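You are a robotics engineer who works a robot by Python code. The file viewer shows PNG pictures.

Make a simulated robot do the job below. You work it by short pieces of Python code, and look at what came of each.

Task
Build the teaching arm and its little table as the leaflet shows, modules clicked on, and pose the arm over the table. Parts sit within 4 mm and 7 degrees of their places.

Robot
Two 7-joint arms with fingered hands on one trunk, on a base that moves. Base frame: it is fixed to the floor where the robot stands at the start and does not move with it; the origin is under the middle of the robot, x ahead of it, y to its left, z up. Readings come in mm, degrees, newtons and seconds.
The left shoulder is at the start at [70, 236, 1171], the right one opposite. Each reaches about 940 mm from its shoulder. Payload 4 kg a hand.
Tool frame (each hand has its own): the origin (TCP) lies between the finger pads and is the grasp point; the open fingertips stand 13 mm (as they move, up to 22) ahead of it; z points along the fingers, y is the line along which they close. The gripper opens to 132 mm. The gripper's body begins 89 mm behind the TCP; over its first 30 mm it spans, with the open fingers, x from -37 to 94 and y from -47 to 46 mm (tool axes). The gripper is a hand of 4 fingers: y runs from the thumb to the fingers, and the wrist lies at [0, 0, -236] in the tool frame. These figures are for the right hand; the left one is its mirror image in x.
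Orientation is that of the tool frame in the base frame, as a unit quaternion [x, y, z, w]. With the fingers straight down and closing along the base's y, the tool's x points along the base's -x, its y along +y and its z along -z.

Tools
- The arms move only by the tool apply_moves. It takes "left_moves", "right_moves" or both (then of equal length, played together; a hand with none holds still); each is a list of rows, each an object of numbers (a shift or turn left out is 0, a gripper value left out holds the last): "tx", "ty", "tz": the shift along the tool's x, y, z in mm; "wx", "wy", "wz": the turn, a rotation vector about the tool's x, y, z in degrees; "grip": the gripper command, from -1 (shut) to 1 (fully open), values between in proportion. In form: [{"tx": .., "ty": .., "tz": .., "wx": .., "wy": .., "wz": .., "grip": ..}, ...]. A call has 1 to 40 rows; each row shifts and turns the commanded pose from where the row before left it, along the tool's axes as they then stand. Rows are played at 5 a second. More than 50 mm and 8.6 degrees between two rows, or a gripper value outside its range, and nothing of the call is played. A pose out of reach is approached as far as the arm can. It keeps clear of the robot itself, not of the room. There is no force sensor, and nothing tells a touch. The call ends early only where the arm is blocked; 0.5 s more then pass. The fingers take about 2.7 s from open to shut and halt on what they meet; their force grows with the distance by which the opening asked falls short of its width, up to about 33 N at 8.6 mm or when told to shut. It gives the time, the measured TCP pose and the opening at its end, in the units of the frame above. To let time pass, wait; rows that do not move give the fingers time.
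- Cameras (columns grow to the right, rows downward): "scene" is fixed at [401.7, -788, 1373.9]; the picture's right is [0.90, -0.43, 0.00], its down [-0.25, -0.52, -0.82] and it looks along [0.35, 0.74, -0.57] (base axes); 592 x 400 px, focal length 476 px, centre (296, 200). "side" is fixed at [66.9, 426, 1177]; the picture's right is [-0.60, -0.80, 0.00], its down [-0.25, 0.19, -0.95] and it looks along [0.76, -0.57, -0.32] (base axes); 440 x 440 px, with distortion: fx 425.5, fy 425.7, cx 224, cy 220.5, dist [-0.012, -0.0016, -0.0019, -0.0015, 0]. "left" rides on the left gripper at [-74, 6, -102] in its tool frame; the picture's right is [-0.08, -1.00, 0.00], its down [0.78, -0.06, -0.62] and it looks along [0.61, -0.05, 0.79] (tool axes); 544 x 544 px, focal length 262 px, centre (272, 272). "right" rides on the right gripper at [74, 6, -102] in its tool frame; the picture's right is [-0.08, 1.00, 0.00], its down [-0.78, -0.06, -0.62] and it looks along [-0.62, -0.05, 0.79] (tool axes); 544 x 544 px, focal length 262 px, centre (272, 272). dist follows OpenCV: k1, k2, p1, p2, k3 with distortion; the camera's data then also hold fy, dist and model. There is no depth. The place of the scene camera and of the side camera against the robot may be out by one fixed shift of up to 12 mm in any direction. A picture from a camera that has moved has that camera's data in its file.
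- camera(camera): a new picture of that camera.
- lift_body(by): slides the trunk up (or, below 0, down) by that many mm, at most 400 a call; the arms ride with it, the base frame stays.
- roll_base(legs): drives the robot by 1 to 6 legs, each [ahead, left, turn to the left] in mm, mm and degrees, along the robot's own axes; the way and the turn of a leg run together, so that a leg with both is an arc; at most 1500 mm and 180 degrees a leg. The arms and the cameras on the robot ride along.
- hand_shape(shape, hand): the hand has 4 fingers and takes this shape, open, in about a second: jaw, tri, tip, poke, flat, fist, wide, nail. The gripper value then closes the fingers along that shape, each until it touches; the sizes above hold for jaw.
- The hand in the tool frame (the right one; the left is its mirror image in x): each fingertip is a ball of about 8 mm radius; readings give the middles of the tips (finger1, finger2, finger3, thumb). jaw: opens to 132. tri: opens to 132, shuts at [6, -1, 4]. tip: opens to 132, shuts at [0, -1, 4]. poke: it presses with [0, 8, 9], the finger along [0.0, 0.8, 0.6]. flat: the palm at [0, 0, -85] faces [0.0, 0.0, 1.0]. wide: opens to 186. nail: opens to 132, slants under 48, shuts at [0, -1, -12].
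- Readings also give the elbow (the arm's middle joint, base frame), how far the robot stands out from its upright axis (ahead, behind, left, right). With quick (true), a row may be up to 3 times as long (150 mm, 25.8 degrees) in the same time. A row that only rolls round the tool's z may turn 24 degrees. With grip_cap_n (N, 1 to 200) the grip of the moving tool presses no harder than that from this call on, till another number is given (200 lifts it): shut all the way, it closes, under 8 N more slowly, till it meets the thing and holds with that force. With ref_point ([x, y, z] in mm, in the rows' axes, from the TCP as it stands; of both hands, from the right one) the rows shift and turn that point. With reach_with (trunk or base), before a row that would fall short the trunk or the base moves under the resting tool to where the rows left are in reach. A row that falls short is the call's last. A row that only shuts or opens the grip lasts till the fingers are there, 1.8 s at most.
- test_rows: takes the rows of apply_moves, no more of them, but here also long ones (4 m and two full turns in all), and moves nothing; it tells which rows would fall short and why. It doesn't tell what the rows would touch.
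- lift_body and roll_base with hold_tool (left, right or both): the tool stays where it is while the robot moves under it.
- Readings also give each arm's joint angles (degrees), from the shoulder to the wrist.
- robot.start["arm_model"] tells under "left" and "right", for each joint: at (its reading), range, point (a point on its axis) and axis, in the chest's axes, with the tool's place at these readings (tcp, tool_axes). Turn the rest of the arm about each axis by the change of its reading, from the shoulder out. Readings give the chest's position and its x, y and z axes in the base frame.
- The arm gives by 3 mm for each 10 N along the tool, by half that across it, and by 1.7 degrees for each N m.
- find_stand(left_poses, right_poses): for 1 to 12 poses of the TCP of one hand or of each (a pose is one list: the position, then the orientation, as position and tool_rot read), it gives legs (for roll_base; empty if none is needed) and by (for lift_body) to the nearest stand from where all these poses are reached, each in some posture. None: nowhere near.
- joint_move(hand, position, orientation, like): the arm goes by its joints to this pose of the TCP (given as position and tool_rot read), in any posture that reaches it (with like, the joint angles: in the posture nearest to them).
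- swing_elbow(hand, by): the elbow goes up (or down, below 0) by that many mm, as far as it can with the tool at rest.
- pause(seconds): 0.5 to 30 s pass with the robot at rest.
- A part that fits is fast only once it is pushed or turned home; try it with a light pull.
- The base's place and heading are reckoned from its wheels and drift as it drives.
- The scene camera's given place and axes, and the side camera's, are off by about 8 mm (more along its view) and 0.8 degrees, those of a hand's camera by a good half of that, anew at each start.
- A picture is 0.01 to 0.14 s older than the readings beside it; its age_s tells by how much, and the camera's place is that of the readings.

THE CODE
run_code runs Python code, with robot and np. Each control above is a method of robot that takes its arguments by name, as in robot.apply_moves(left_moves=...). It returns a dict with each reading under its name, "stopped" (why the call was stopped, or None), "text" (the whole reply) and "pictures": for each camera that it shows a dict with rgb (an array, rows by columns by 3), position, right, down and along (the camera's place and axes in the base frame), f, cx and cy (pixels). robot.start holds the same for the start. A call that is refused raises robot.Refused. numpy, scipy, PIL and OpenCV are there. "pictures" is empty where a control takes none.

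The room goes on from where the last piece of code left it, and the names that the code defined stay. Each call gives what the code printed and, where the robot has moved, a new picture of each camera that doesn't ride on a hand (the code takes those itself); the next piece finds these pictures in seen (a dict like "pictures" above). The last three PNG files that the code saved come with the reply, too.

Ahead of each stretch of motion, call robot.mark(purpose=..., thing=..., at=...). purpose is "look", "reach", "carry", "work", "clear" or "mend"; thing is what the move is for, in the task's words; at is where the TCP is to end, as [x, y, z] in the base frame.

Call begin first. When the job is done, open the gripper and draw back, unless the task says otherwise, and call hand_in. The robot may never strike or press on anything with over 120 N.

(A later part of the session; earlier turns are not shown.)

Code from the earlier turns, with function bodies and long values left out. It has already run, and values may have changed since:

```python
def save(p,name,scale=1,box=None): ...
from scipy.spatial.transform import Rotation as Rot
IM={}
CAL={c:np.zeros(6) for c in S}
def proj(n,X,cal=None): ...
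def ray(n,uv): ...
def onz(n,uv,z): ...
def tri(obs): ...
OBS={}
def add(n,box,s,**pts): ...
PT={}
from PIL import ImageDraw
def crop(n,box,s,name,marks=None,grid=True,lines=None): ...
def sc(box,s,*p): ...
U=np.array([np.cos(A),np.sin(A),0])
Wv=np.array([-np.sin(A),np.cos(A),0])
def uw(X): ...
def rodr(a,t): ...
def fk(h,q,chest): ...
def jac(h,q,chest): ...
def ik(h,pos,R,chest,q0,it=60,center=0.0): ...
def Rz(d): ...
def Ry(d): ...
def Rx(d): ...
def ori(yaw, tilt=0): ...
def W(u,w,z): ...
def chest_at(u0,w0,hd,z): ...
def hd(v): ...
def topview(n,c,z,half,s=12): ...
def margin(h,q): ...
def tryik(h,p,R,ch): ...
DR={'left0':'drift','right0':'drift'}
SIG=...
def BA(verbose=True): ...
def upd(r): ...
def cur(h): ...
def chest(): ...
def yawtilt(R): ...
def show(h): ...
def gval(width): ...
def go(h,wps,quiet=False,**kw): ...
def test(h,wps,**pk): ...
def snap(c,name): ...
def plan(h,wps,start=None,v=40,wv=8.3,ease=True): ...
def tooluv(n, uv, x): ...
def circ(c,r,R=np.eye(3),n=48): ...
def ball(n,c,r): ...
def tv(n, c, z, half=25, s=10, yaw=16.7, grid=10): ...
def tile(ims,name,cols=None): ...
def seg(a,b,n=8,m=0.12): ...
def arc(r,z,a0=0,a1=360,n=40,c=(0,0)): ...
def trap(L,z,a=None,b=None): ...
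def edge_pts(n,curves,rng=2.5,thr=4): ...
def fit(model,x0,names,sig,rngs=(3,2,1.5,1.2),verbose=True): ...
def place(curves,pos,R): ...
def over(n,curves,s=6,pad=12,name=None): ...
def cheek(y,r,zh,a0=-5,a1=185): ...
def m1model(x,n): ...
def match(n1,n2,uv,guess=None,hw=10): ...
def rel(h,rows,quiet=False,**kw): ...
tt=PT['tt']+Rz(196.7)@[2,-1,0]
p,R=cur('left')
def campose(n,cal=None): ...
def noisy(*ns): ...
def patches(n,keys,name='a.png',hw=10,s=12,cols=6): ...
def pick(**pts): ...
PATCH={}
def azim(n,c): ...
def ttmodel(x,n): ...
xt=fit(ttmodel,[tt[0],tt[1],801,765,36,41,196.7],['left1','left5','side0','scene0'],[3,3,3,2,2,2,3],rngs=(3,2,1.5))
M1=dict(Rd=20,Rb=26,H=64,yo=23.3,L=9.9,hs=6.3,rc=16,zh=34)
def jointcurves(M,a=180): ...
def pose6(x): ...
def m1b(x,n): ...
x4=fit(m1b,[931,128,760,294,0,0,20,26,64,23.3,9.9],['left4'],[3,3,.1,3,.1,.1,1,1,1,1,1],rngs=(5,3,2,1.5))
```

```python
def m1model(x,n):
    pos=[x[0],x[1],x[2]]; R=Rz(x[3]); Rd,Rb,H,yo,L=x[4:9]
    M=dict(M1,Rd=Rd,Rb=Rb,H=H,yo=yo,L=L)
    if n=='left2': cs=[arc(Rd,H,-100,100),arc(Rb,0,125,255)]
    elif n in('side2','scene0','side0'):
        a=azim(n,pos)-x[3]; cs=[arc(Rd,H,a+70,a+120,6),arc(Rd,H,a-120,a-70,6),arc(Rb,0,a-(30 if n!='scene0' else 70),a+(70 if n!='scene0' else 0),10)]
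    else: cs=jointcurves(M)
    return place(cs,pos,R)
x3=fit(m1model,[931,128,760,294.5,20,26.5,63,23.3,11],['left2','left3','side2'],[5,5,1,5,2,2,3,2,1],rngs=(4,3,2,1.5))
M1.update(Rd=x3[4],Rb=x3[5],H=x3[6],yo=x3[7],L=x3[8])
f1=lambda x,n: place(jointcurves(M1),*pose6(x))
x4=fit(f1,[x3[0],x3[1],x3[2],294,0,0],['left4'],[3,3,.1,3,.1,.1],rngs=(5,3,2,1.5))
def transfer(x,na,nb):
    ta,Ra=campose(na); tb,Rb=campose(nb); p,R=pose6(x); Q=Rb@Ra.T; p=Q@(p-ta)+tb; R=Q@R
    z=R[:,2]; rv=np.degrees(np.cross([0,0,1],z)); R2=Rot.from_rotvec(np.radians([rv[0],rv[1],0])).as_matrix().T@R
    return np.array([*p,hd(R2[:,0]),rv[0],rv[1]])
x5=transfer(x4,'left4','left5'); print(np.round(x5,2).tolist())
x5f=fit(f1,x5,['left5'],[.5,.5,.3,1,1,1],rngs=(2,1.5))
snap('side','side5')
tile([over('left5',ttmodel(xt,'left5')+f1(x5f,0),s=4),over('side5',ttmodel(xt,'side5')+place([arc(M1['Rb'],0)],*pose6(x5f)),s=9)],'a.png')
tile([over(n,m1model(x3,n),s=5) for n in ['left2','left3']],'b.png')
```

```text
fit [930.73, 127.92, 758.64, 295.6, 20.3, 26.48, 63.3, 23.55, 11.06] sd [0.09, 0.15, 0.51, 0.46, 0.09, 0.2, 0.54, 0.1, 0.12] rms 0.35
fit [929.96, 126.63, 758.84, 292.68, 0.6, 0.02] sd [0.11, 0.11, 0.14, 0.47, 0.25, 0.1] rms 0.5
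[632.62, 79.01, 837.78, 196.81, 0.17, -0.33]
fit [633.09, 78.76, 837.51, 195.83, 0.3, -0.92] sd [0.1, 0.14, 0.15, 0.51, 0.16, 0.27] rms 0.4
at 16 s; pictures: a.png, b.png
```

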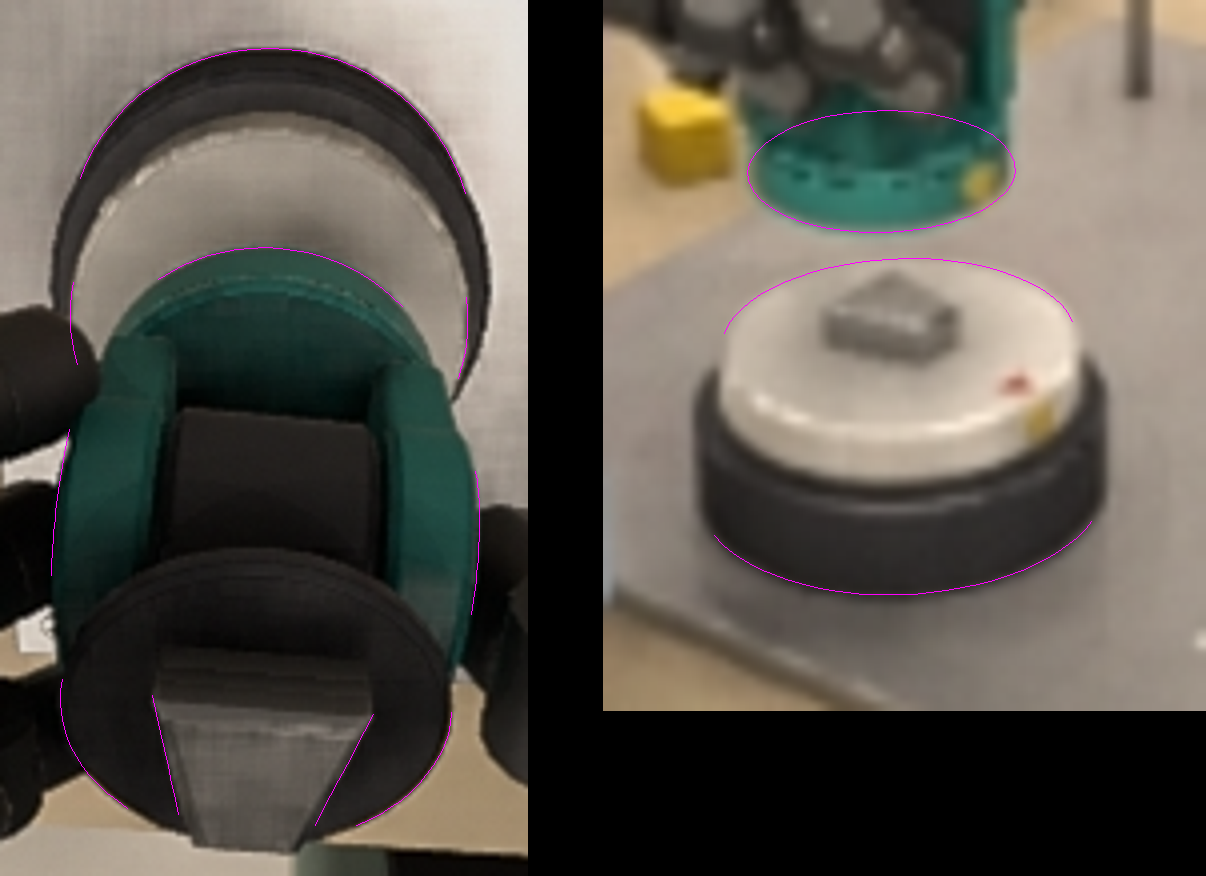

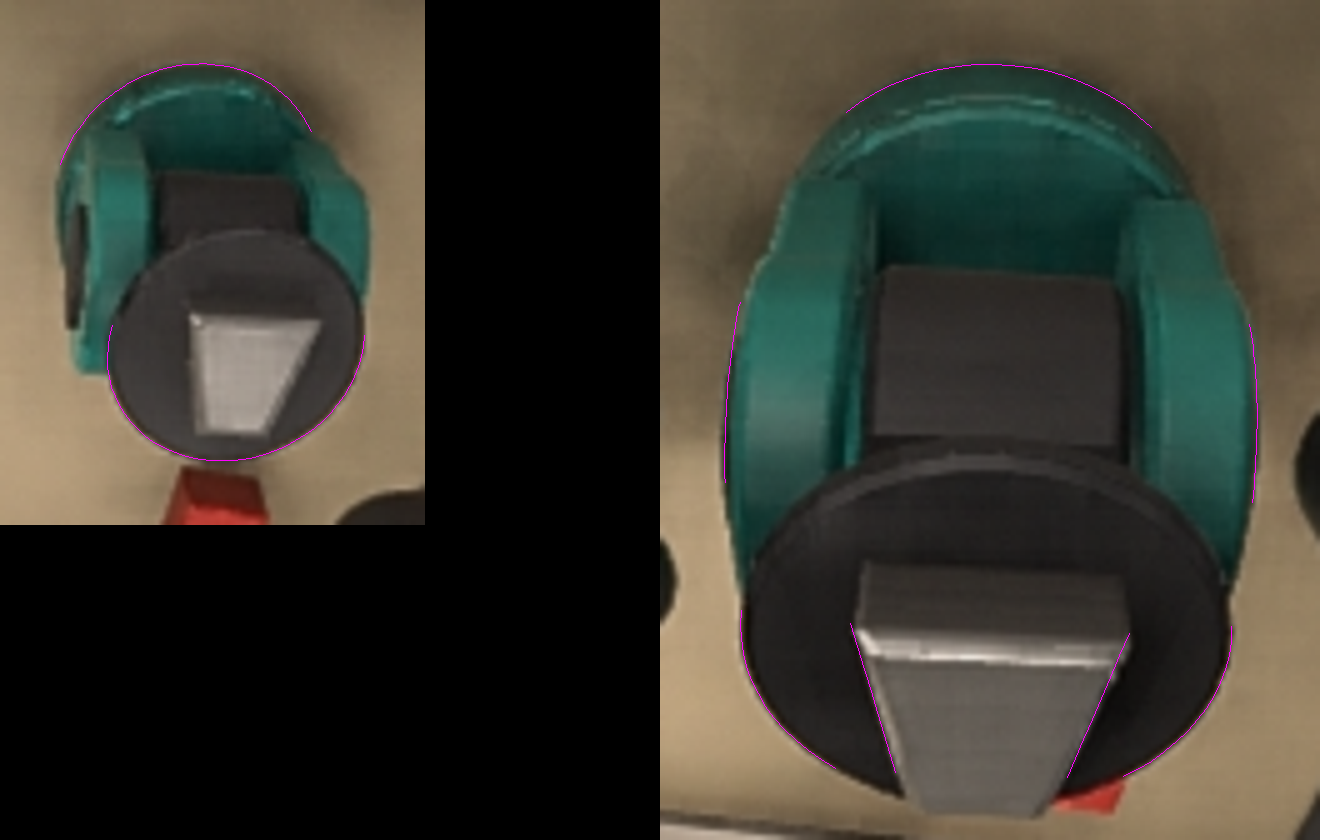

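```python
print(hd(PT['ttarrow']-[xt[0],xt[1],0]))
TT=np.array([xt[0],xt[1],xt[2]])
def nudge(h,steps,**kw):
    """steps: list of (world shift, yaw deg, speed[, grip]) cumulative from the present command"""
    p,R=cur(h); wps=[]
    for s in steps:
        p=p+np.array(s[0],float); R=Rz(s[1])@R; wps.append((p,R,s[3] if len(s)>3 else None,s[2]))
    return go(h,wps,**kw)
nudge('left',[([-2.8,-1.3,-24],0.3,12),([0,0,-12],0,4)])
snap('left','left6'); snap('side','side6')
x6=fit(f1,transfer(x5f,'left5','left6'),['left6'],[.5,.5,.3,1,1,1],rngs=(3,2,1.5))
tile([over('left6',ttmodel(xt,'left5')[:1]+f1(x6,0),s=3.5),crop('side6',(160,255,225,325),10,None)],'a.png')
```

```text
196.94853592888552
left t 18.0 stopped None uw [ 623.3 -106.5  839.7] yaw/tilt/roll [18.3, -0.24, -0.08] w 38.2 
  q [115.7, 35.3, -124.8, 131.9, -62.1, 3.4, -88.3] elbow [ 579.1  142.4 1285.5] chest z 1171.6 
  tips [[-22.7, 27.9, 5.9], [0.5, 28.9, 5.5], [22.8, 18.1, 2.9], [-0.2, -29.2, 3.6]]
fit [629.77, 76.51, 801.47, 195.3, 0.5, -0.91] sd [0.1, 0.15, 0.15, 0.52, 0.18, 0.27] rms 0.45
at 18 s; pictures: scene, side, a.png
```

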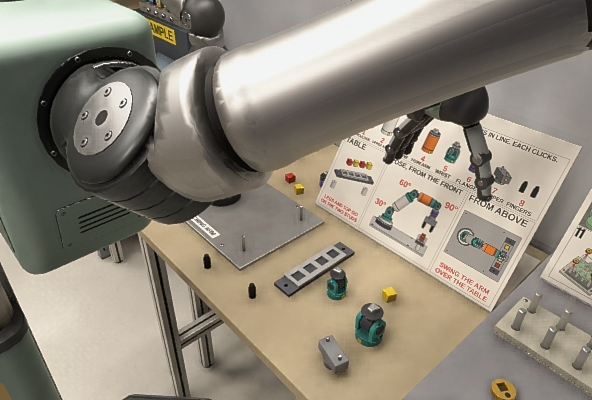

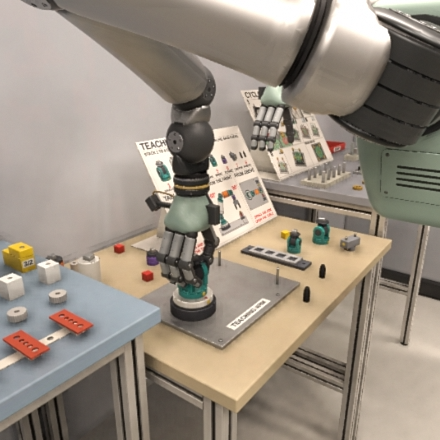

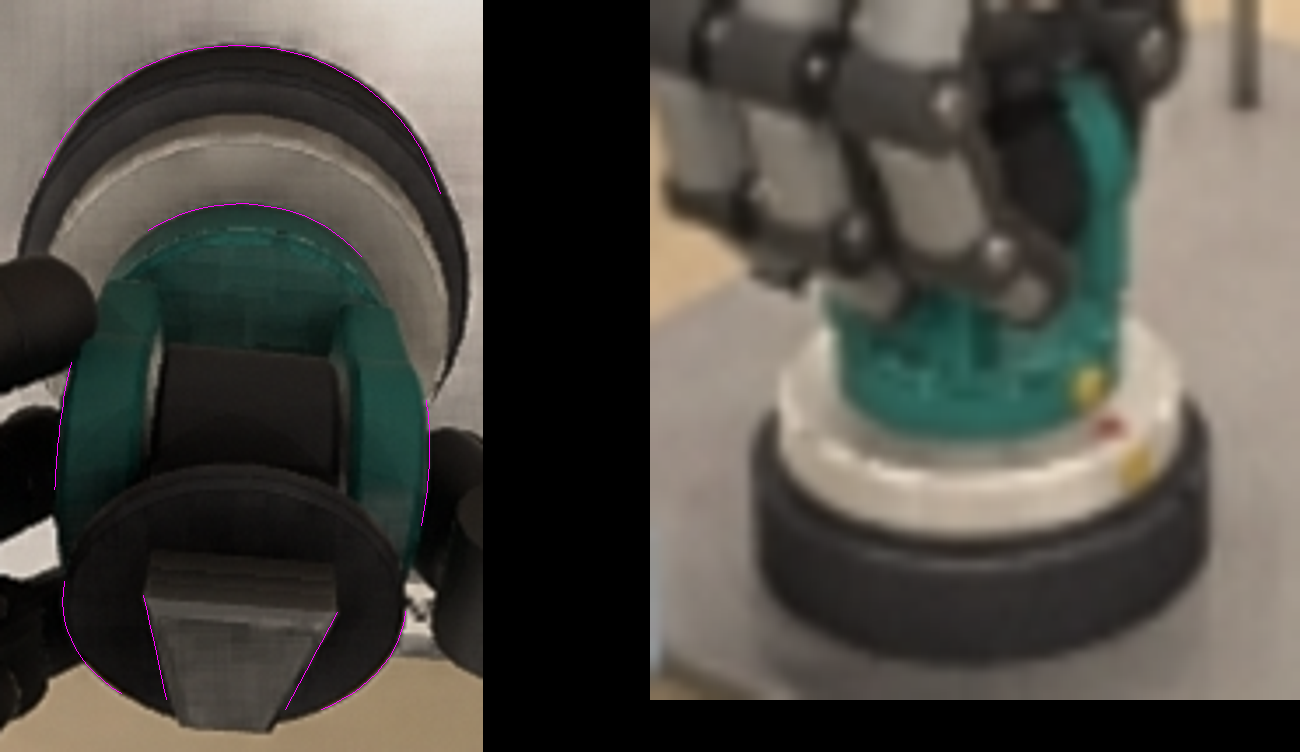

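```python
robot.mark(purpose="work",thing="shoulder module",at=[630,77,836])
nudge('left',[([0,0,-8],0,2.5)],ease=False)
snap('left','left7')
def flow(n1,n2,pts,hw=8): return [np.round(match(n1,n2,np.array(p,float),hw=hw)-p,2).tolist() for p in pts]
print('scene',flow('left6','left7',[proj('left6',TT+U*41.5-[0,0,32.5]),proj('left6',TT+U*36)]),'module',flow('left6','left7',[(265,181),(240,292),(288,297),(262,328)]))
x7=fit(f1,transfer(x6,'left6','left7'),['left7'],[.5,.5,.5,1,1,1],rngs=(3,2,1.5))
tile([crop(n,(180,110,350,340),4,None) for n in ['left6','left7']],'a.png')
```

```text
left t 18.9 stopped None uw [ 623.4 -106.3  837. ] yaw/tilt/roll [18.3, -0.02, -0.11] w 38.7 
  q [115.2, 35.3, -124.9, 131.6, -62.0, 2.7, -88.5] elbow [ 576.   146.1 1283.5] chest z 1170.9 
  tips [[-22.7, 27.9, 5.9], [0.5, 28.9, 5.5], [22.8, 18.1, 2.9], [-0.2, -29.2, 3.6]]
scene [[-0.54, 1.45], [-3.51, 0.99]] module [[0.68, 1.67], [-2.18, 2.64], [-1.62, 2.37], [5.03, 2.98]]
fit [629.06, 77.44, 800.42, 195.69, 0.25, -0.78] sd [0.1, 0.14, 0.14, 0.48, 0.18, 0.27] rms 0.43
at 19 s; pictures: scene, side, a.png
```

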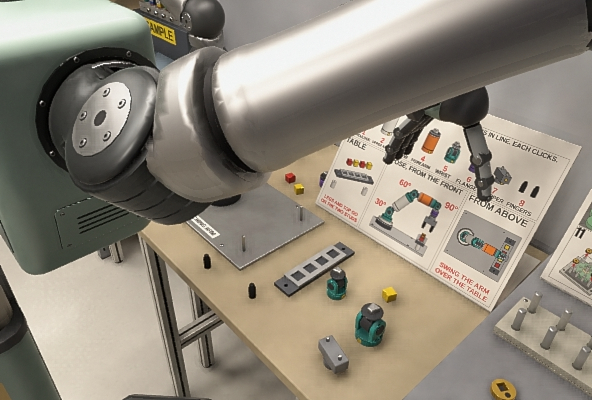

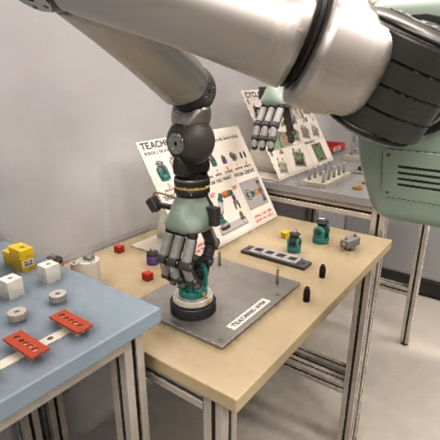

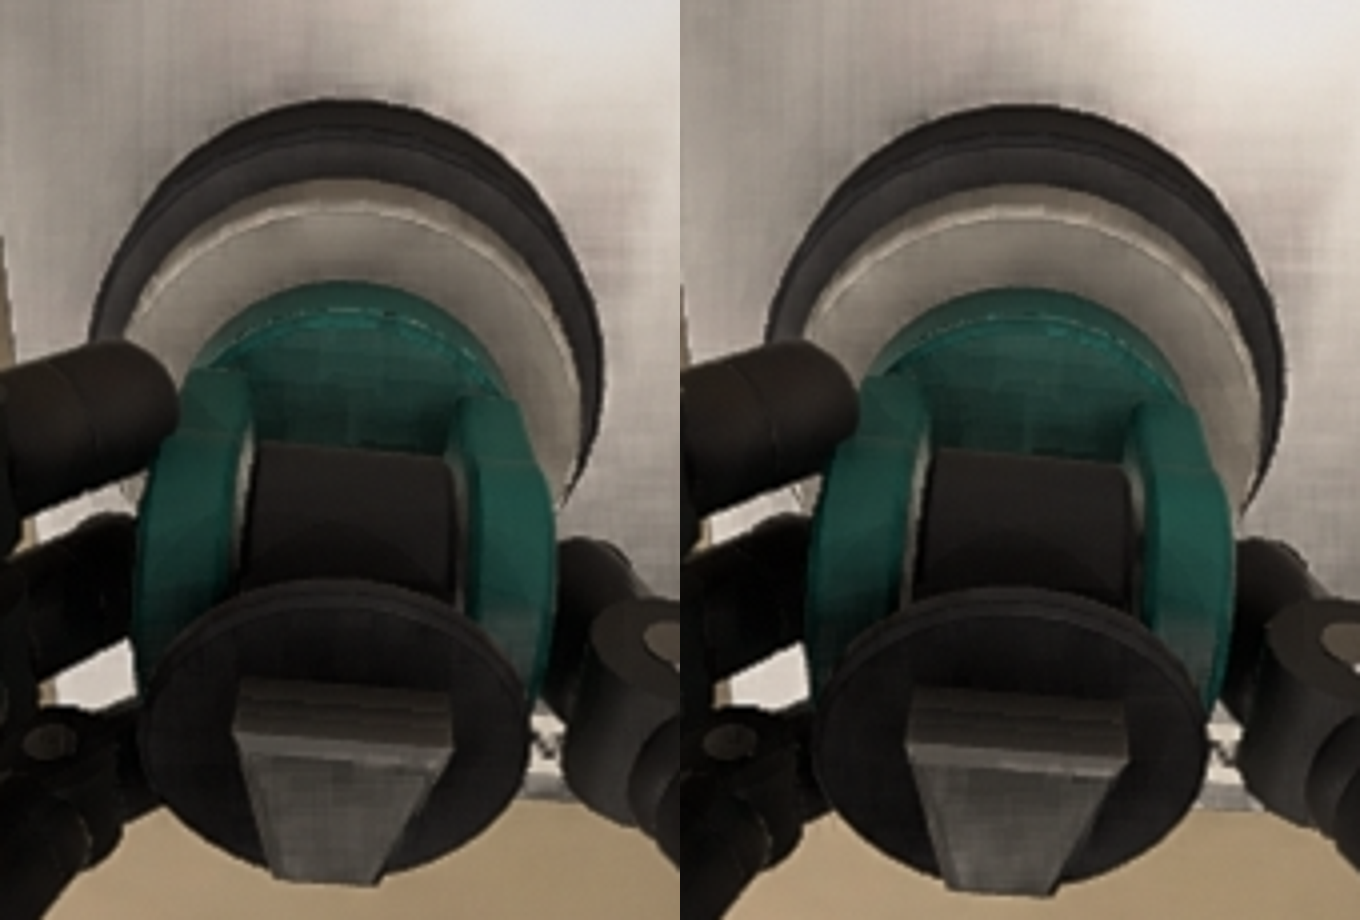

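```python
nudge('left',[([0,0,11],0,4)],ease=False)
snap('left','left8')
x8=fit(f1,transfer(x7,'left7','left8'),['left8'],[.5,.5,1.5,1,1,1],rngs=(4,3,2,1.5))
tile([crop(n,(180,110,350,340),3,None) for n in ['left6','left7','left8']],'a.png')
```

```text
left t 19.9 stopped None uw [ 623.8 -107.4  838.9] yaw/tilt/roll [18.3, -0.49, -0.15] w 38.1 
  q [115.6, 35.6, -124.6, 131.9, -62.3, 3.6, -88.5] elbow [ 578.5  145.1 1282.6] chest z 1170.8 
  tips [[-23.4, 27.8, 6.5], [0.5, 28.9, 5.5], [22.8, 18.1, 2.9], [-0.7, -28.3, 3.8]]
fit [629.13, 78.55, 801.87, 195.48, 0.24, -0.37] sd [0.1, 0.15, 0.16, 0.51, 0.18, 0.28] rms 0.48
at 20 s; pictures: scene, side, a.png
```

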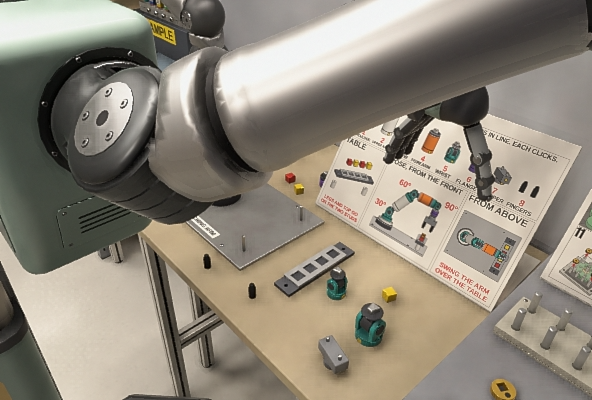

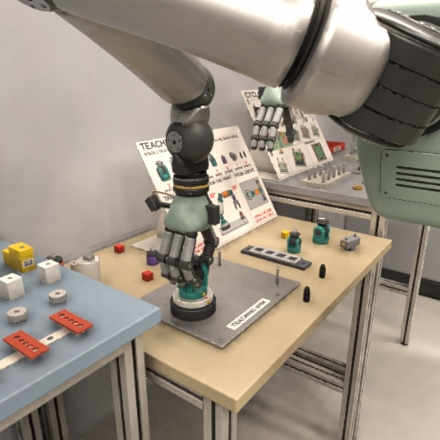

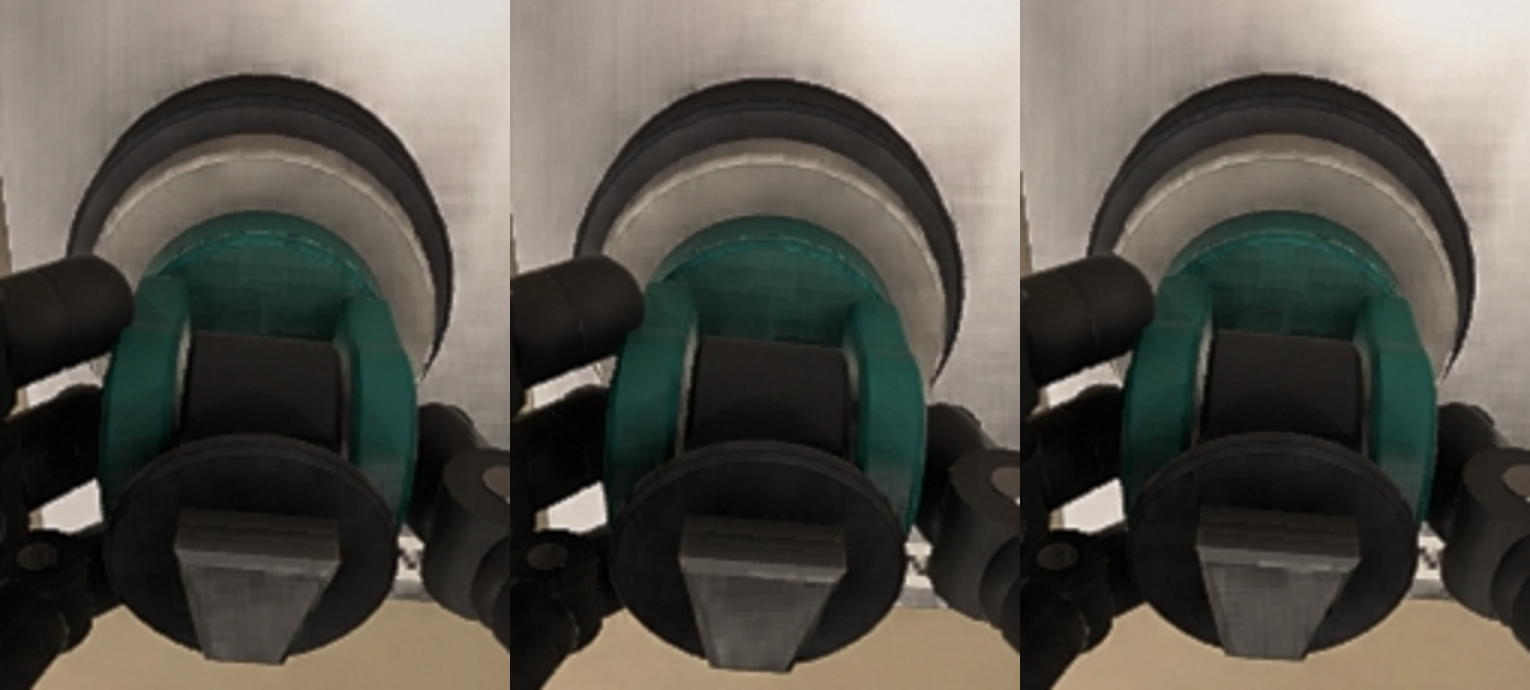

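```python
for uv in [(197,0),(245,240),(290,505)]: print('blue edge',uw(onz('left1',np.array(uv)/2,858)))
print('white cube on blue',uw(onz('left1',np.array([103,132])/2,858)))
def cylsil(n,pos,R,r,z0,z1,k=10):
    t,_=campose(n); q=R.T@(t-pos); d=np.hypot(q[0],q[1]); a=np.arctan2(q[1],q[0]); b=np.arccos(min(1,r/d))
    return [seg([r*np.cos(a+s*b),r*np.sin(a+s*b),z0],[r*np.cos(a+s*b),r*np.sin(a+s*b),z1],k,0) for s in (1,-1)]
def m2model(x,n):
    pos=np.array([x[0],x[1],759.3]); R=Rz(x[2]); r,H,L,hs=x[3:7]
    T=trap(L,H+hs); a=azim(n,pos)-x[2]
    if n=='left2': cs=[arc(r,H,-180,-30),seg(T[0],T[1]),seg(T[3],T[4]),seg(T[2],T[3])]
    elif n=='scene0': cs=cylsil(n,pos,R,r,5,H-5)+[arc(r,H,a+90,a+270,16),arc(r,0,a-60,a+60,12)]
    else: cs=cylsil(n,pos,R,r,40,H-5)+[arc(r,H,a+100,a+130,5),arc(r,H,a-130,a-100,5)]
    return place(cs,pos,R)
x=fit(m2model,[821.5,196.5,38,20,68,8.7,6],['left2','scene0','side2'],[3,3,3,1,3,1,1])
tile([over(n,m2model(x,n),s=6) for n in ['left2','scene0','side2']],'a.png'); xm2=x
```

```text
blue edge [795.   20.7 858. ]
blue edge [717.6  23.2 858. ]
blue edge [570.8  33.  858. ]
white cube on blue [752.3  71.2 858. ]
fit [821.72, 196.77, 37.02, 20.55, 69.23, 8.88, 2.82] sd [0.12, 0.1, 0.93, 0.11, 0.47, 0.1, 0.86] rms 0.46
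at 20 s; pictures: a.png
```

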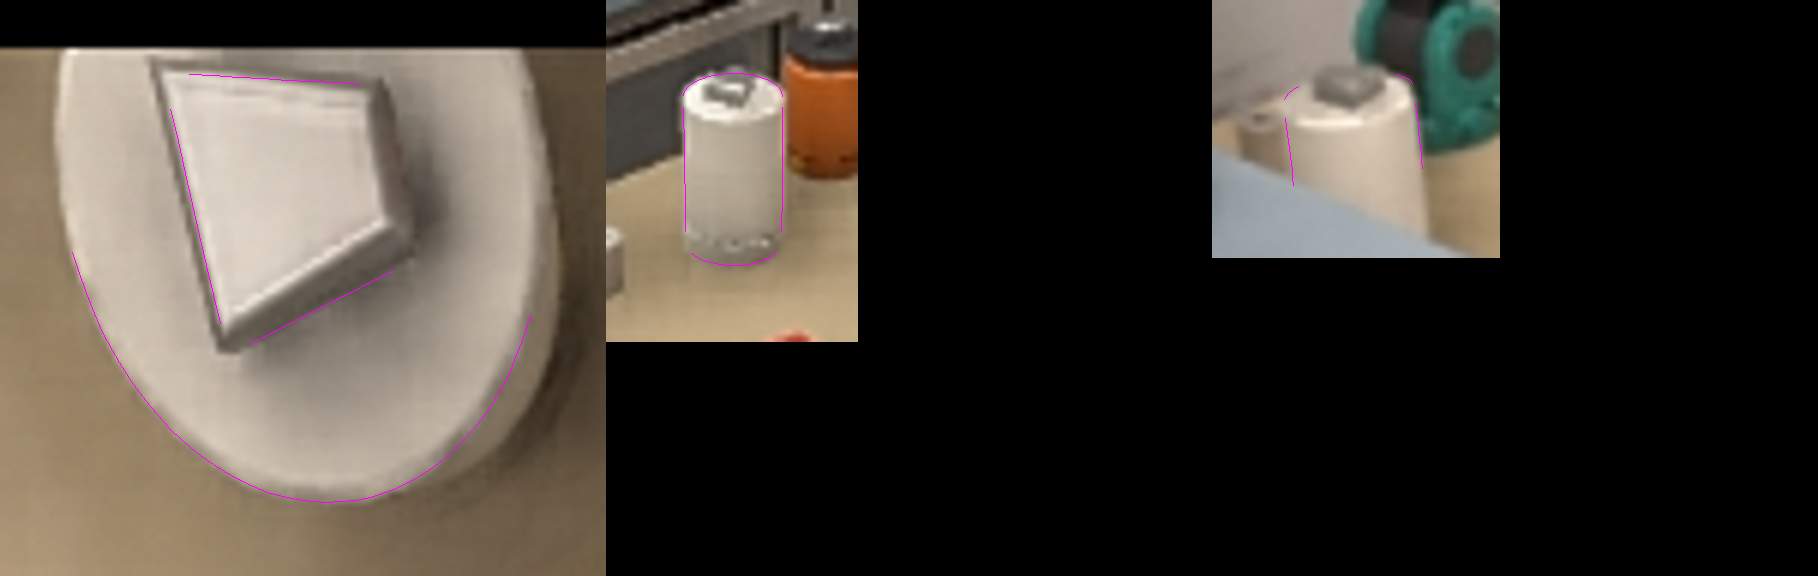

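```python
robot.mark(purpose="clear",thing="shoulder module",at=[630,77,900])
rel('left',[dict(tz=3.5,grip=gval(60)),dict(grip=gval(62))],quiet=True); show('left')
p,R=cur('left')
robot.mark(purpose="reach",thing="upper arm module",at=[821.7,196.8,814])
go('left',[(p+[0,0,45],None,None),(p+[0,0,70]+U*45,ori(22),None),([821.7,196.8,875],ori(37),None)])
snap('left','left9'); snap('side','side9'); crop('left9',(0,0,544,544),2,'l.png')
```

```text
left t 21.4 stopped None uw [ 624.3 -107.   838.4] yaw/tilt/roll [18.3, -0.24, -0.08] w 61.4 
  q [115.4, 35.6, -124.6, 131.8, -62.3, 3.3, -88.6] elbow [ 575.7  142.6 1283.9] chest z 1171.0 
  tips [[-23.1, 39.4, 6.7], [0.8, 39.3, 6.0], [23.8, 37.2, 4.6], [0.4, -40.8, 3.9]]
left t 23.9 stopped None uw [842.7 -48.  875.4] yaw/tilt/roll [37.2, -0.29, 0.22] w 61.6 
  q [112.1, 27.6, -125.6, 83.3, -67.5, 22.2, -106.4] elbow [ 605.6  103.2 1275.3] chest z 1170.7 
  tips [[-23.1, 39.4, 6.7], [0.8, 39.3, 6.0], [23.8, 37.2, 4.6], [0.4, -40.8, 3.9]]
at 24 s; pictures: scene, side, l.png
```

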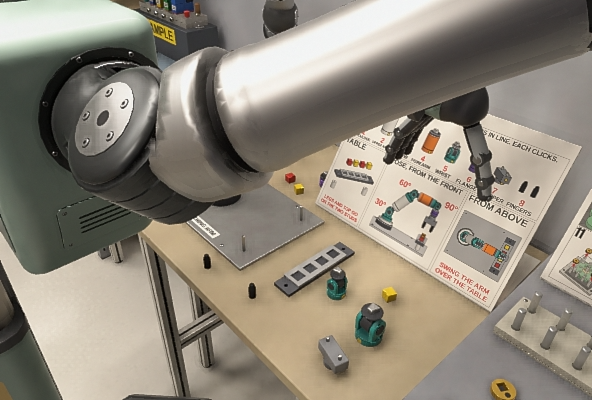

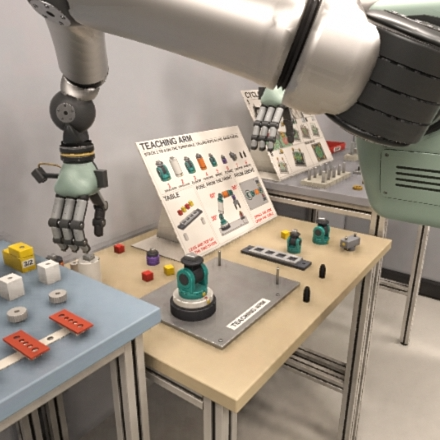

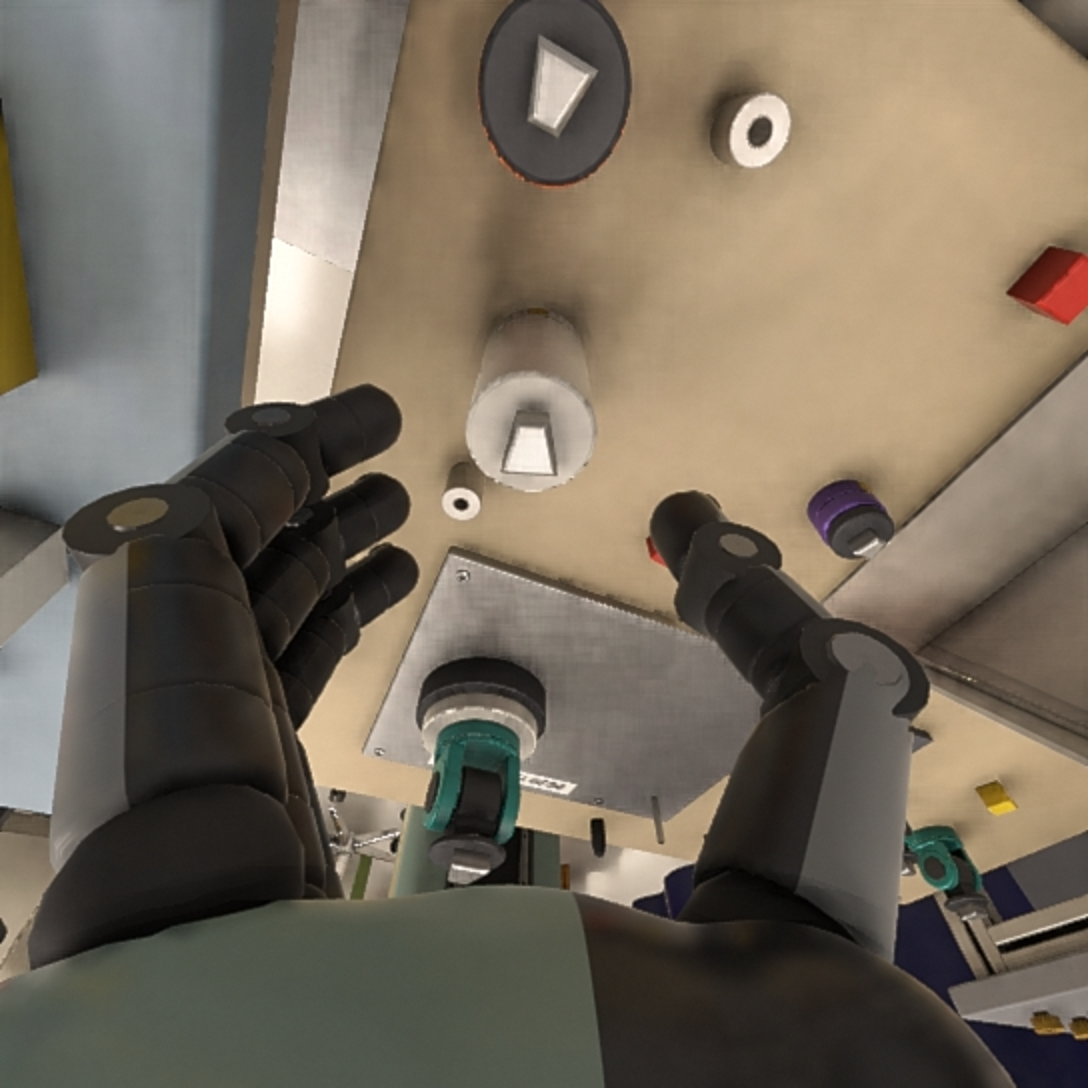

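```python
noisy('left9')
patches('left9',['scFL','cFL','scNL','cNL','scNR','sNt','L1t','L2t','m2t','m6t','red2t','yel2t','fAt','cNR'],cols=5,hw=12,s=11)
tile([tv('left9',[890.5,248],816,yaw=200),tv('left9',PT['m2t'],834,yaw=37)],'b.png')
```

```text
at 24 s; pictures: a.png, b.png
```

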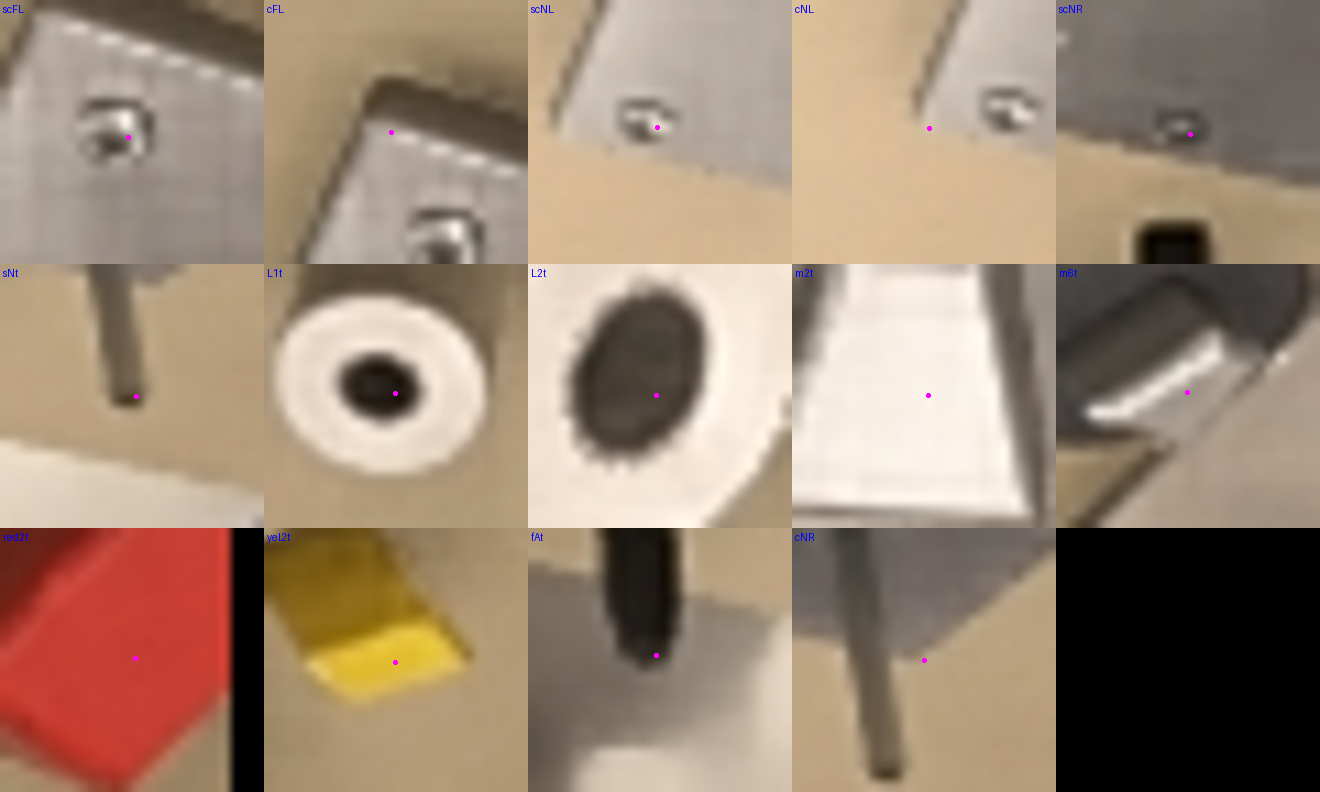

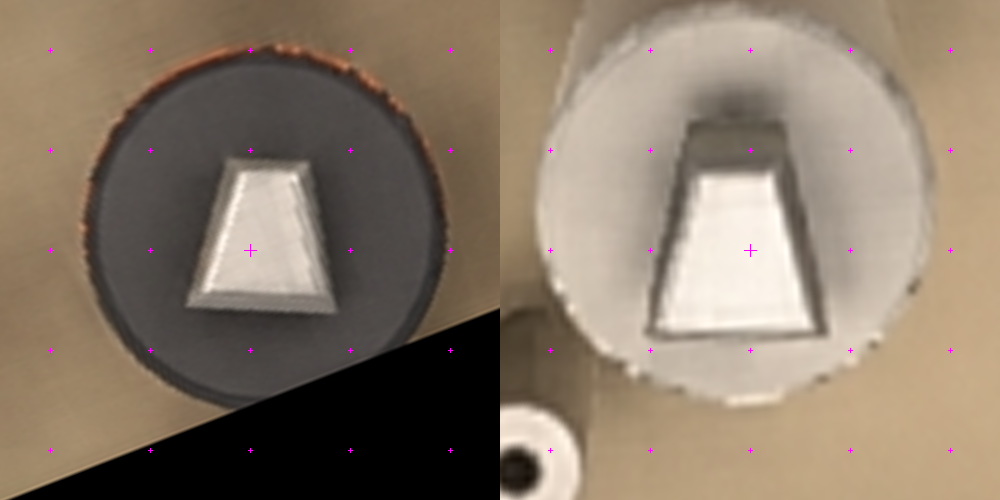

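```python
pick(scFL=(116,132),cFL=(372,119),scNL=(648,122),cNL=(918,122),scNR=(1182,127),sNt=(126,398),L1t=(381,385),L2t=(639,375),yel2t=(387,660),fAt=(645,657),cNR=(917,660))
def tvpick(n,key,c,z,yaw,px,half=25,s=10):
    Q=Rz(yaw); X=np.array([c[0],c[1],z])+(half-px[1]/s)*Q[:,0]+(half-px[0]/s)*Q[:,1]
    OBS.setdefault(key,{})[n]=proj(n,X); return X
tvpick('left9','m2t',PT['m2t'],834,37,(236,252))
tvpick('left9','m4t',[890.5,248],816,200,(266,234))
BA(['scFL','m2t','m4t','L1t','L2t'])
def m2model(x,n):
    pos=np.array([x[0],x[1],759.3]); R=Rz(x[2]); r,H=x[3:5]; a=azim(n,pos)-x[2]
    if n=='left2': cs=[arc(r,H,-180,-90)]
    elif n=='scene0': cs=cylsil(n,pos,R,r,5,H-5)+[arc(r,H,a+90,a+270,16),arc(r,0,a-60,a+60,12)]
    elif n=='side2': cs=cylsil(n,pos,R,r,40,H-5)
    else: cs=cylsil(n,pos,R,r,5,H-5)+[arc(r,H,a+85,a+275,30),arc(r,0,a-70,a+70,20)]
    return place(cs,pos,R)
x=fit(m2model,[821.5,196.5,37.5,20,68],['left2','scene0','side2','left9'],[3,3,.1,1,3]); xm2=x
over('left9',m2model(x,'left9'),name='a.png')
```

```text
scFL [709.7 152.3 766.5] [723.5 -58.1 766.5] {'scene0': 0.4, 'left1': 0.2, 'left2': 0.1, 'left5': 0.1, 'left9': 0.1}
m2t [821.2 197.1 834.7] [843.2 -47.2 834.7] {'scene0': 0.2, 'side0': 0.1, 'left2': 0.2, 'left9': 0.2}
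L2t [924.2 197.  781.1] [941.9 -76.9 781.1] {'scene0': 0.1, 'side0': 0.1, 'left2': 0.2, 'left9': 0.1}
m4t [888.7 248.1 824.6] [922.5 -17.7 824.6] {'scene0': 0.3, 'left9': 0.0}
L1t [756.7 185.2 781.2] [778.  -40.  781.2] {'scene0': 0.1, 'left1': 0.1, 'left9': 0.0}
scene [1.81, -3.8, 4.82, -0.15, -0.14, -1.23]
side [0.93, 6.12, -23.14, -0.71, -0.42, -0.4]
left [3.63, -0.78, -3.75, 0.04, -0.09, 0.1]
right [-1.73, 2.74, 9.35, -0.02, -0.55, -0.08]
drift [-5.69, 7.92, -0.02, 0.01, 0.04, 0.64]
fit [822.01, 197.68, 37.5, 21.13, 67.56] sd [0.1, 0.06, 0.1, 0.06, 0.37] rms 0.37
at 24 s; pictures: a.png
```

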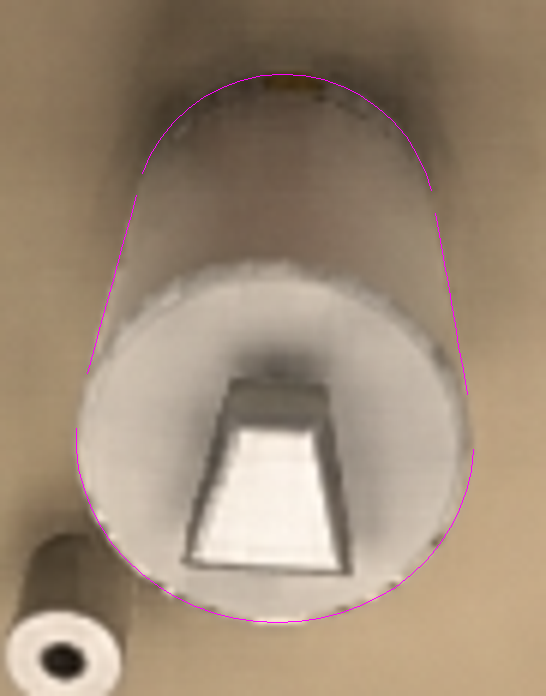

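```python
go('left',[([821.8,197.5,814],ori(37.3),None,25)],quiet=True); snap('left','left10')
rel('left',[dict(grip=gval(29))])
snap('left','left11'); tile([crop(n,(170,120,370,370),3.5,None) for n in ['left10','left11']],'a.png')
```

```text
left t 26.5 stopped None uw [844.  -46.5 814.1] yaw/tilt/roll [37.2, -0.07, -0.22] w 32.8 
  q [105.6, 27.3, -126.5, 81.7, -62.5, 17.6, -106.1] elbow [ 615.   102.  1240.8] chest z 1170.7 
  tips [[-23.5, 20.0, 3.4], [0.1, 32.1, 5.4], [23.4, 15.2, 3.2], [0.1, -22.1, 1.4]]
at 26 s; pictures: scene, side, a.png
```

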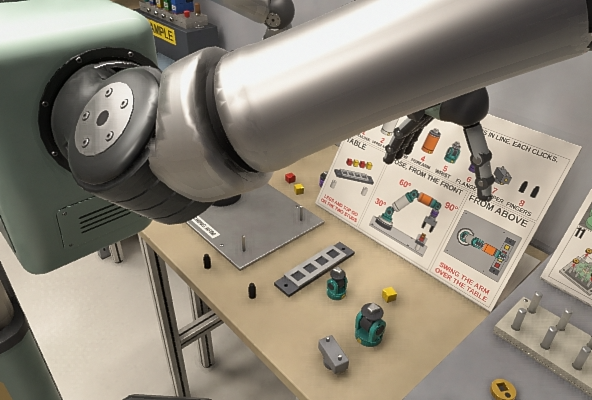

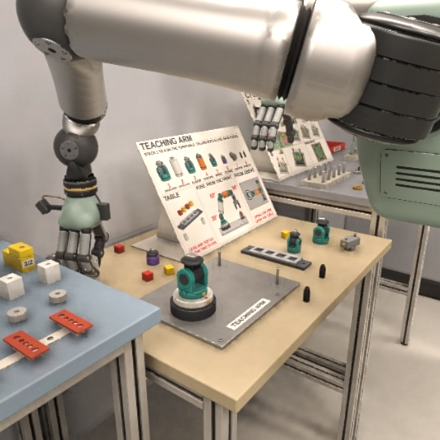

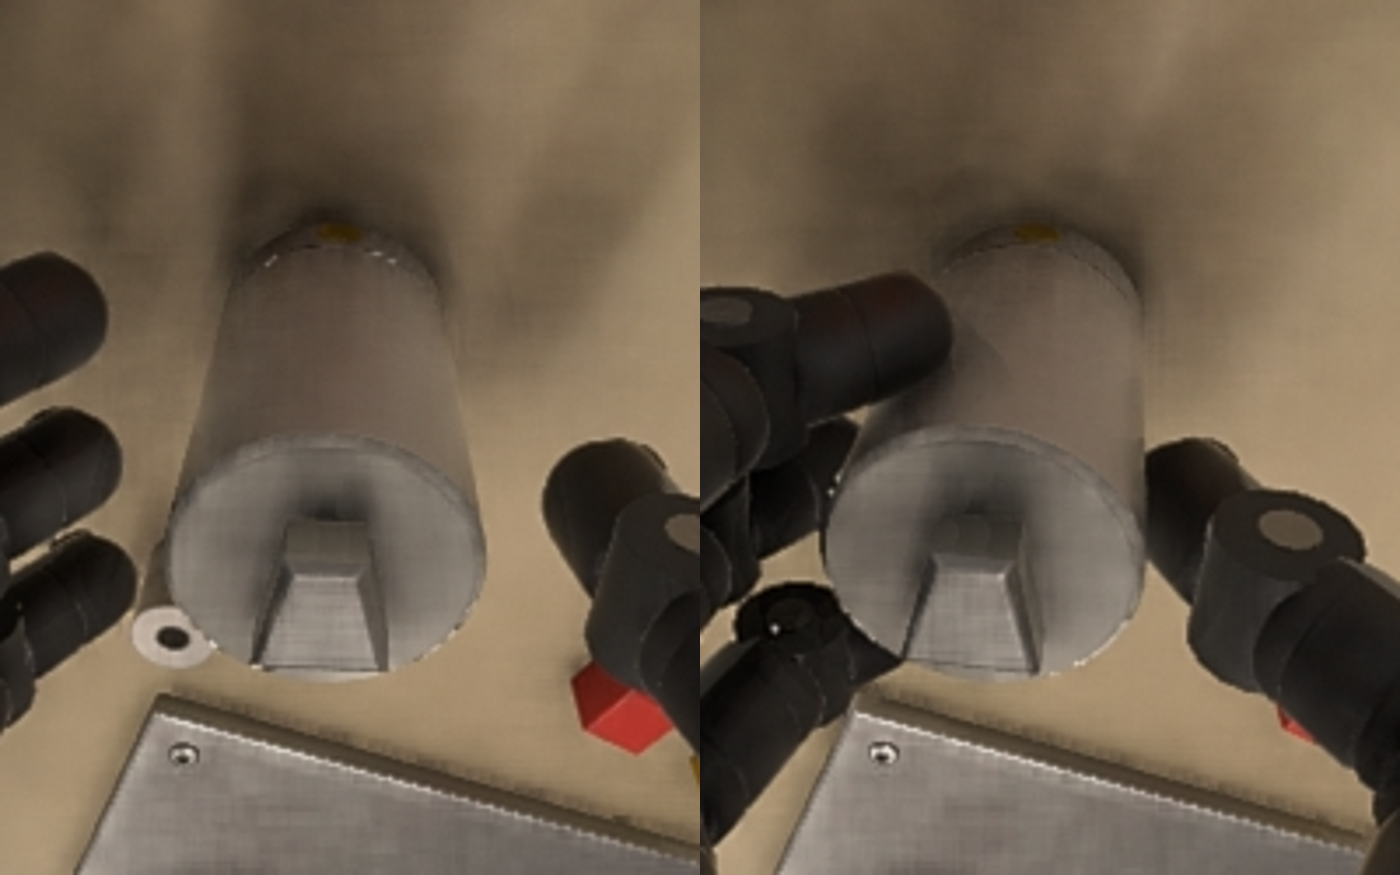

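```python
def localaz(n,pos,R):
    t,_=campose(n); q=R.T@(t-pos); return hd(q)
def cylcurves(n,pos,R,M,stud=True,dot=False):
    a=localaz(n,pos,R); r,H=M['r'],M['H']
    cs=cylsil(n,pos,R,r,3,H-4,14)+[arc(r,H,a+80,a+140,12),arc(r,H,a-140,a-80,12),arc(r,0,a-60,a+60,20)]
    if stud:
        T=trap(M['L'],H+M['hs'],M['a'],M['b']); cs+=[seg(T[0],T[1],12),seg(T[2],T[3],12),seg(T[3],T[4],14)]
    return place(cs,pos,R)
M2=dict(r=21.1,H=67.6,L=8.7,hs=6.5,a=8.9,b=5)
def mm(x,n): return cylcurves(n,*pose6(x),dict(M2,r=x[6],H=x[7],L=x[8],a=x[9],b=x[10]))
x10=fit(mm,[821.9,197.5,759.3,37.3,0,0,21.1,67.6,8.7,8.9,5],['left9','left10'],[1,1,.3,2,.1,.1,1,2,1,1,1],rngs=(4,3,2,1.5))
M2.update(r=x10[6],H=x10[7],L=x10[8],a=x10[9],b=x10[10])
f2=lambda x,n: cylcurves(n,*pose6(x),M2)
x0=x10[:6].copy(); x0[4:6]=-4.3*Rz(37.3)[:2,0]; x0[2]+=1.5
x11=fit(f2,x0,['left11'],[3,3,1.5,4,3,3],rngs=(5,3,2,1.5))
tile([over('left10',mm(x10,'left10'),s=5),over('left11',f2(x11,'left11'),s=5)],'a.png')
```

```text
fit [822.78, 198.87, 760.48, 36.23, -0.07, 0.01, 20.34, 68.54, 10.1, 7.62, 2.56] sd [0.25, 0.21, 0.88, 0.79, 0.13, 0.09, 0.09, 0.72, 0.22, 0.16, 0.24] rms 0.5
fit [823.04, 199.15, 762.39, 35.91, -4.4, -2.16] sd [0.13, 0.19, 0.27, 0.86, 0.18, 0.2] rms 0.48
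at 26 s; pictures: a.png
```

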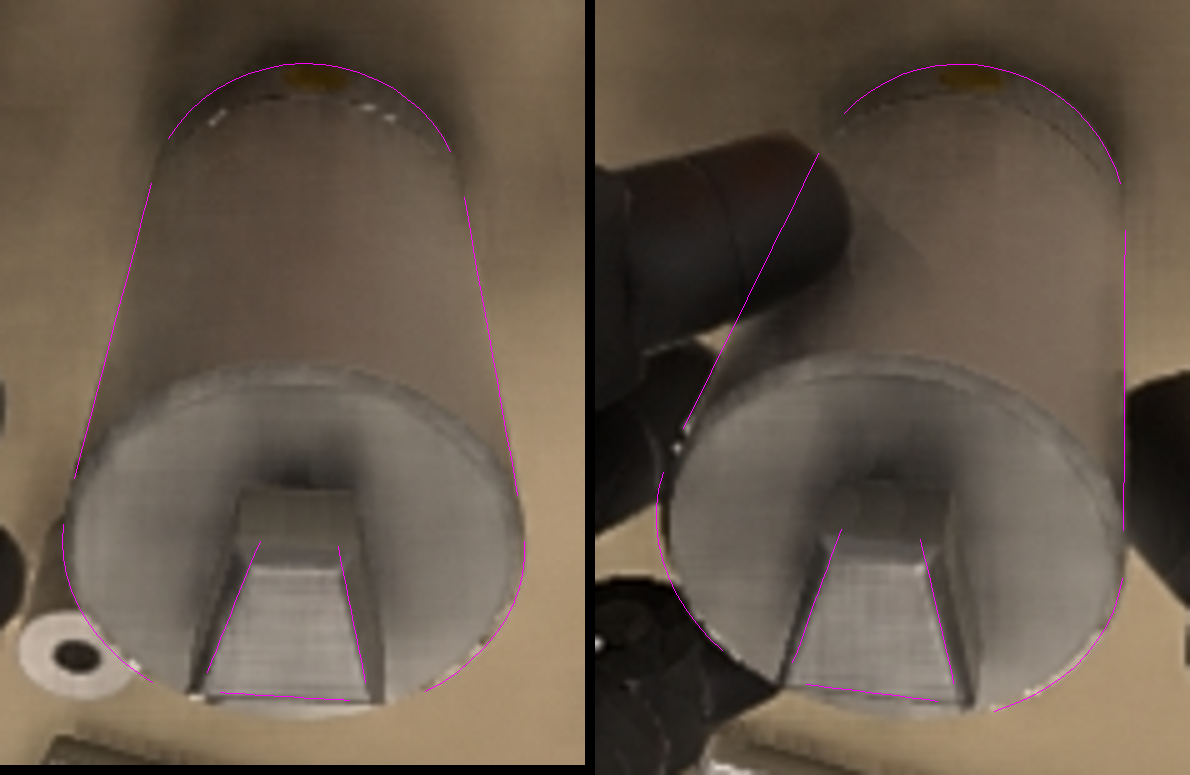

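```python
def mount(h):
    ts=[];rs=[]
    for n,(c,pic) in IM.items():
        if c==h and 'tool' in pic:
            campose(n); p,R=pic['tool']; ts.append(R.T@(pic['position']-p)); rs.append(R.T@pic['_R'])
    t=np.mean(ts,0); Rm=Rot.from_matrix(np.array(rs)).mean().as_matrix(); d=CAL[h]
    return t+Rm@d[:3], Rm@Rot.from_rotvec(np.radians(d[3:])).as_matrix()
def toolpose(n):
    t,R=campose(n); tm,Rm=mount(IM[n][0]); Rt=R@Rm.T; return t-Rt@tm,Rt
def intool(x,n):
    p,R=toolpose(n); pp,Rp=pose6(x); return R.T@(pp-p),R.T@Rp
def toolfor(g,pos,Rp):
    R=Rp@g[1].T; return np.array(pos,float)-R@g[0],R
def x_from(p,R):
    z=R[:,2]; ax=np.cross([0,0,1],z); s=np.linalg.norm(ax); rv=ax/max(s,1e-9)*np.arctan2(s,z[2]); R2=Rot.from_rotvec(rv).as_matrix().T@R
    return np.array([*p,hd(R2[:,0]),*np.degrees(rv[:2])])
def xheld(g,n):
    p,R=toolpose(n); return x_from(p+R@g[0],R@g[1])
print(mount('left')[0])
g2=intool(x11,'left11'); print(g2[0])
YAW=196.5
Z1=800.6+63.5
pt,Rt=toolfor(g2,[TT[0],TT[1],Z1+32],Rz(YAW)); print(uw(pt),yawtilt(Rt))
robot.mark(purpose="carry",thing="upper arm module",at=list(pt-[0,0,32]))
p,R=cur('left')
mid=Rot.from_matrix(R)*Rot.from_rotvec(Rot.from_matrix(R.T@Rt).as_rotvec()*0.25)
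wps=[(p+[0,0,15],None,None,15),(p+[0,0,60]-Wv*10,None,None),(W(790,-85,945),mid.as_matrix(),None),(pt,Rt,None)]
test('left',wps)
go('left',wps)
snap('left','left12'); snap('side','side12'); crop('left12',(0,0,544,544),2,'l.png'); crop('side12',(140,170,250,325),6,'a.png')
```

```text
[ -76.7    1.9 -104.4]
[-1.2  0.6 50.8]
[ 627.7 -102.1  946.7] (np.float64(-162.24273936169917), np.float64(0.9733278345984998), np.float64(4.54869137419134))
24 rows: every row is in reach
left fingertips at the last pose, as now bent (base frame): [[615.0, 56.0, 943.0], [640.0, 52.0, 942.0], [657.0, 74.0, 943.0], [624.0, 103.0, 942.0]]
left t 31.8 stopped None uw [ 628.9 -103.4  945.7] yaw/tilt/roll [-162.35, 0.57, 4.44] w 31.3 
  q [123.1, 45.4, -110.4, 133.6, -72.4, 19.8, 87.8] elbow [ 529.2  189.  1306.4] chest z 1169.4 
  tips [[-23.5, 20.0, 3.4], [0.2, 28.7, 6.2], [22.7, 18.4, 3.6], [0.6, -26.1, 3.6]]
at 32 s; pictures: scene, side, l.png, a.png
```

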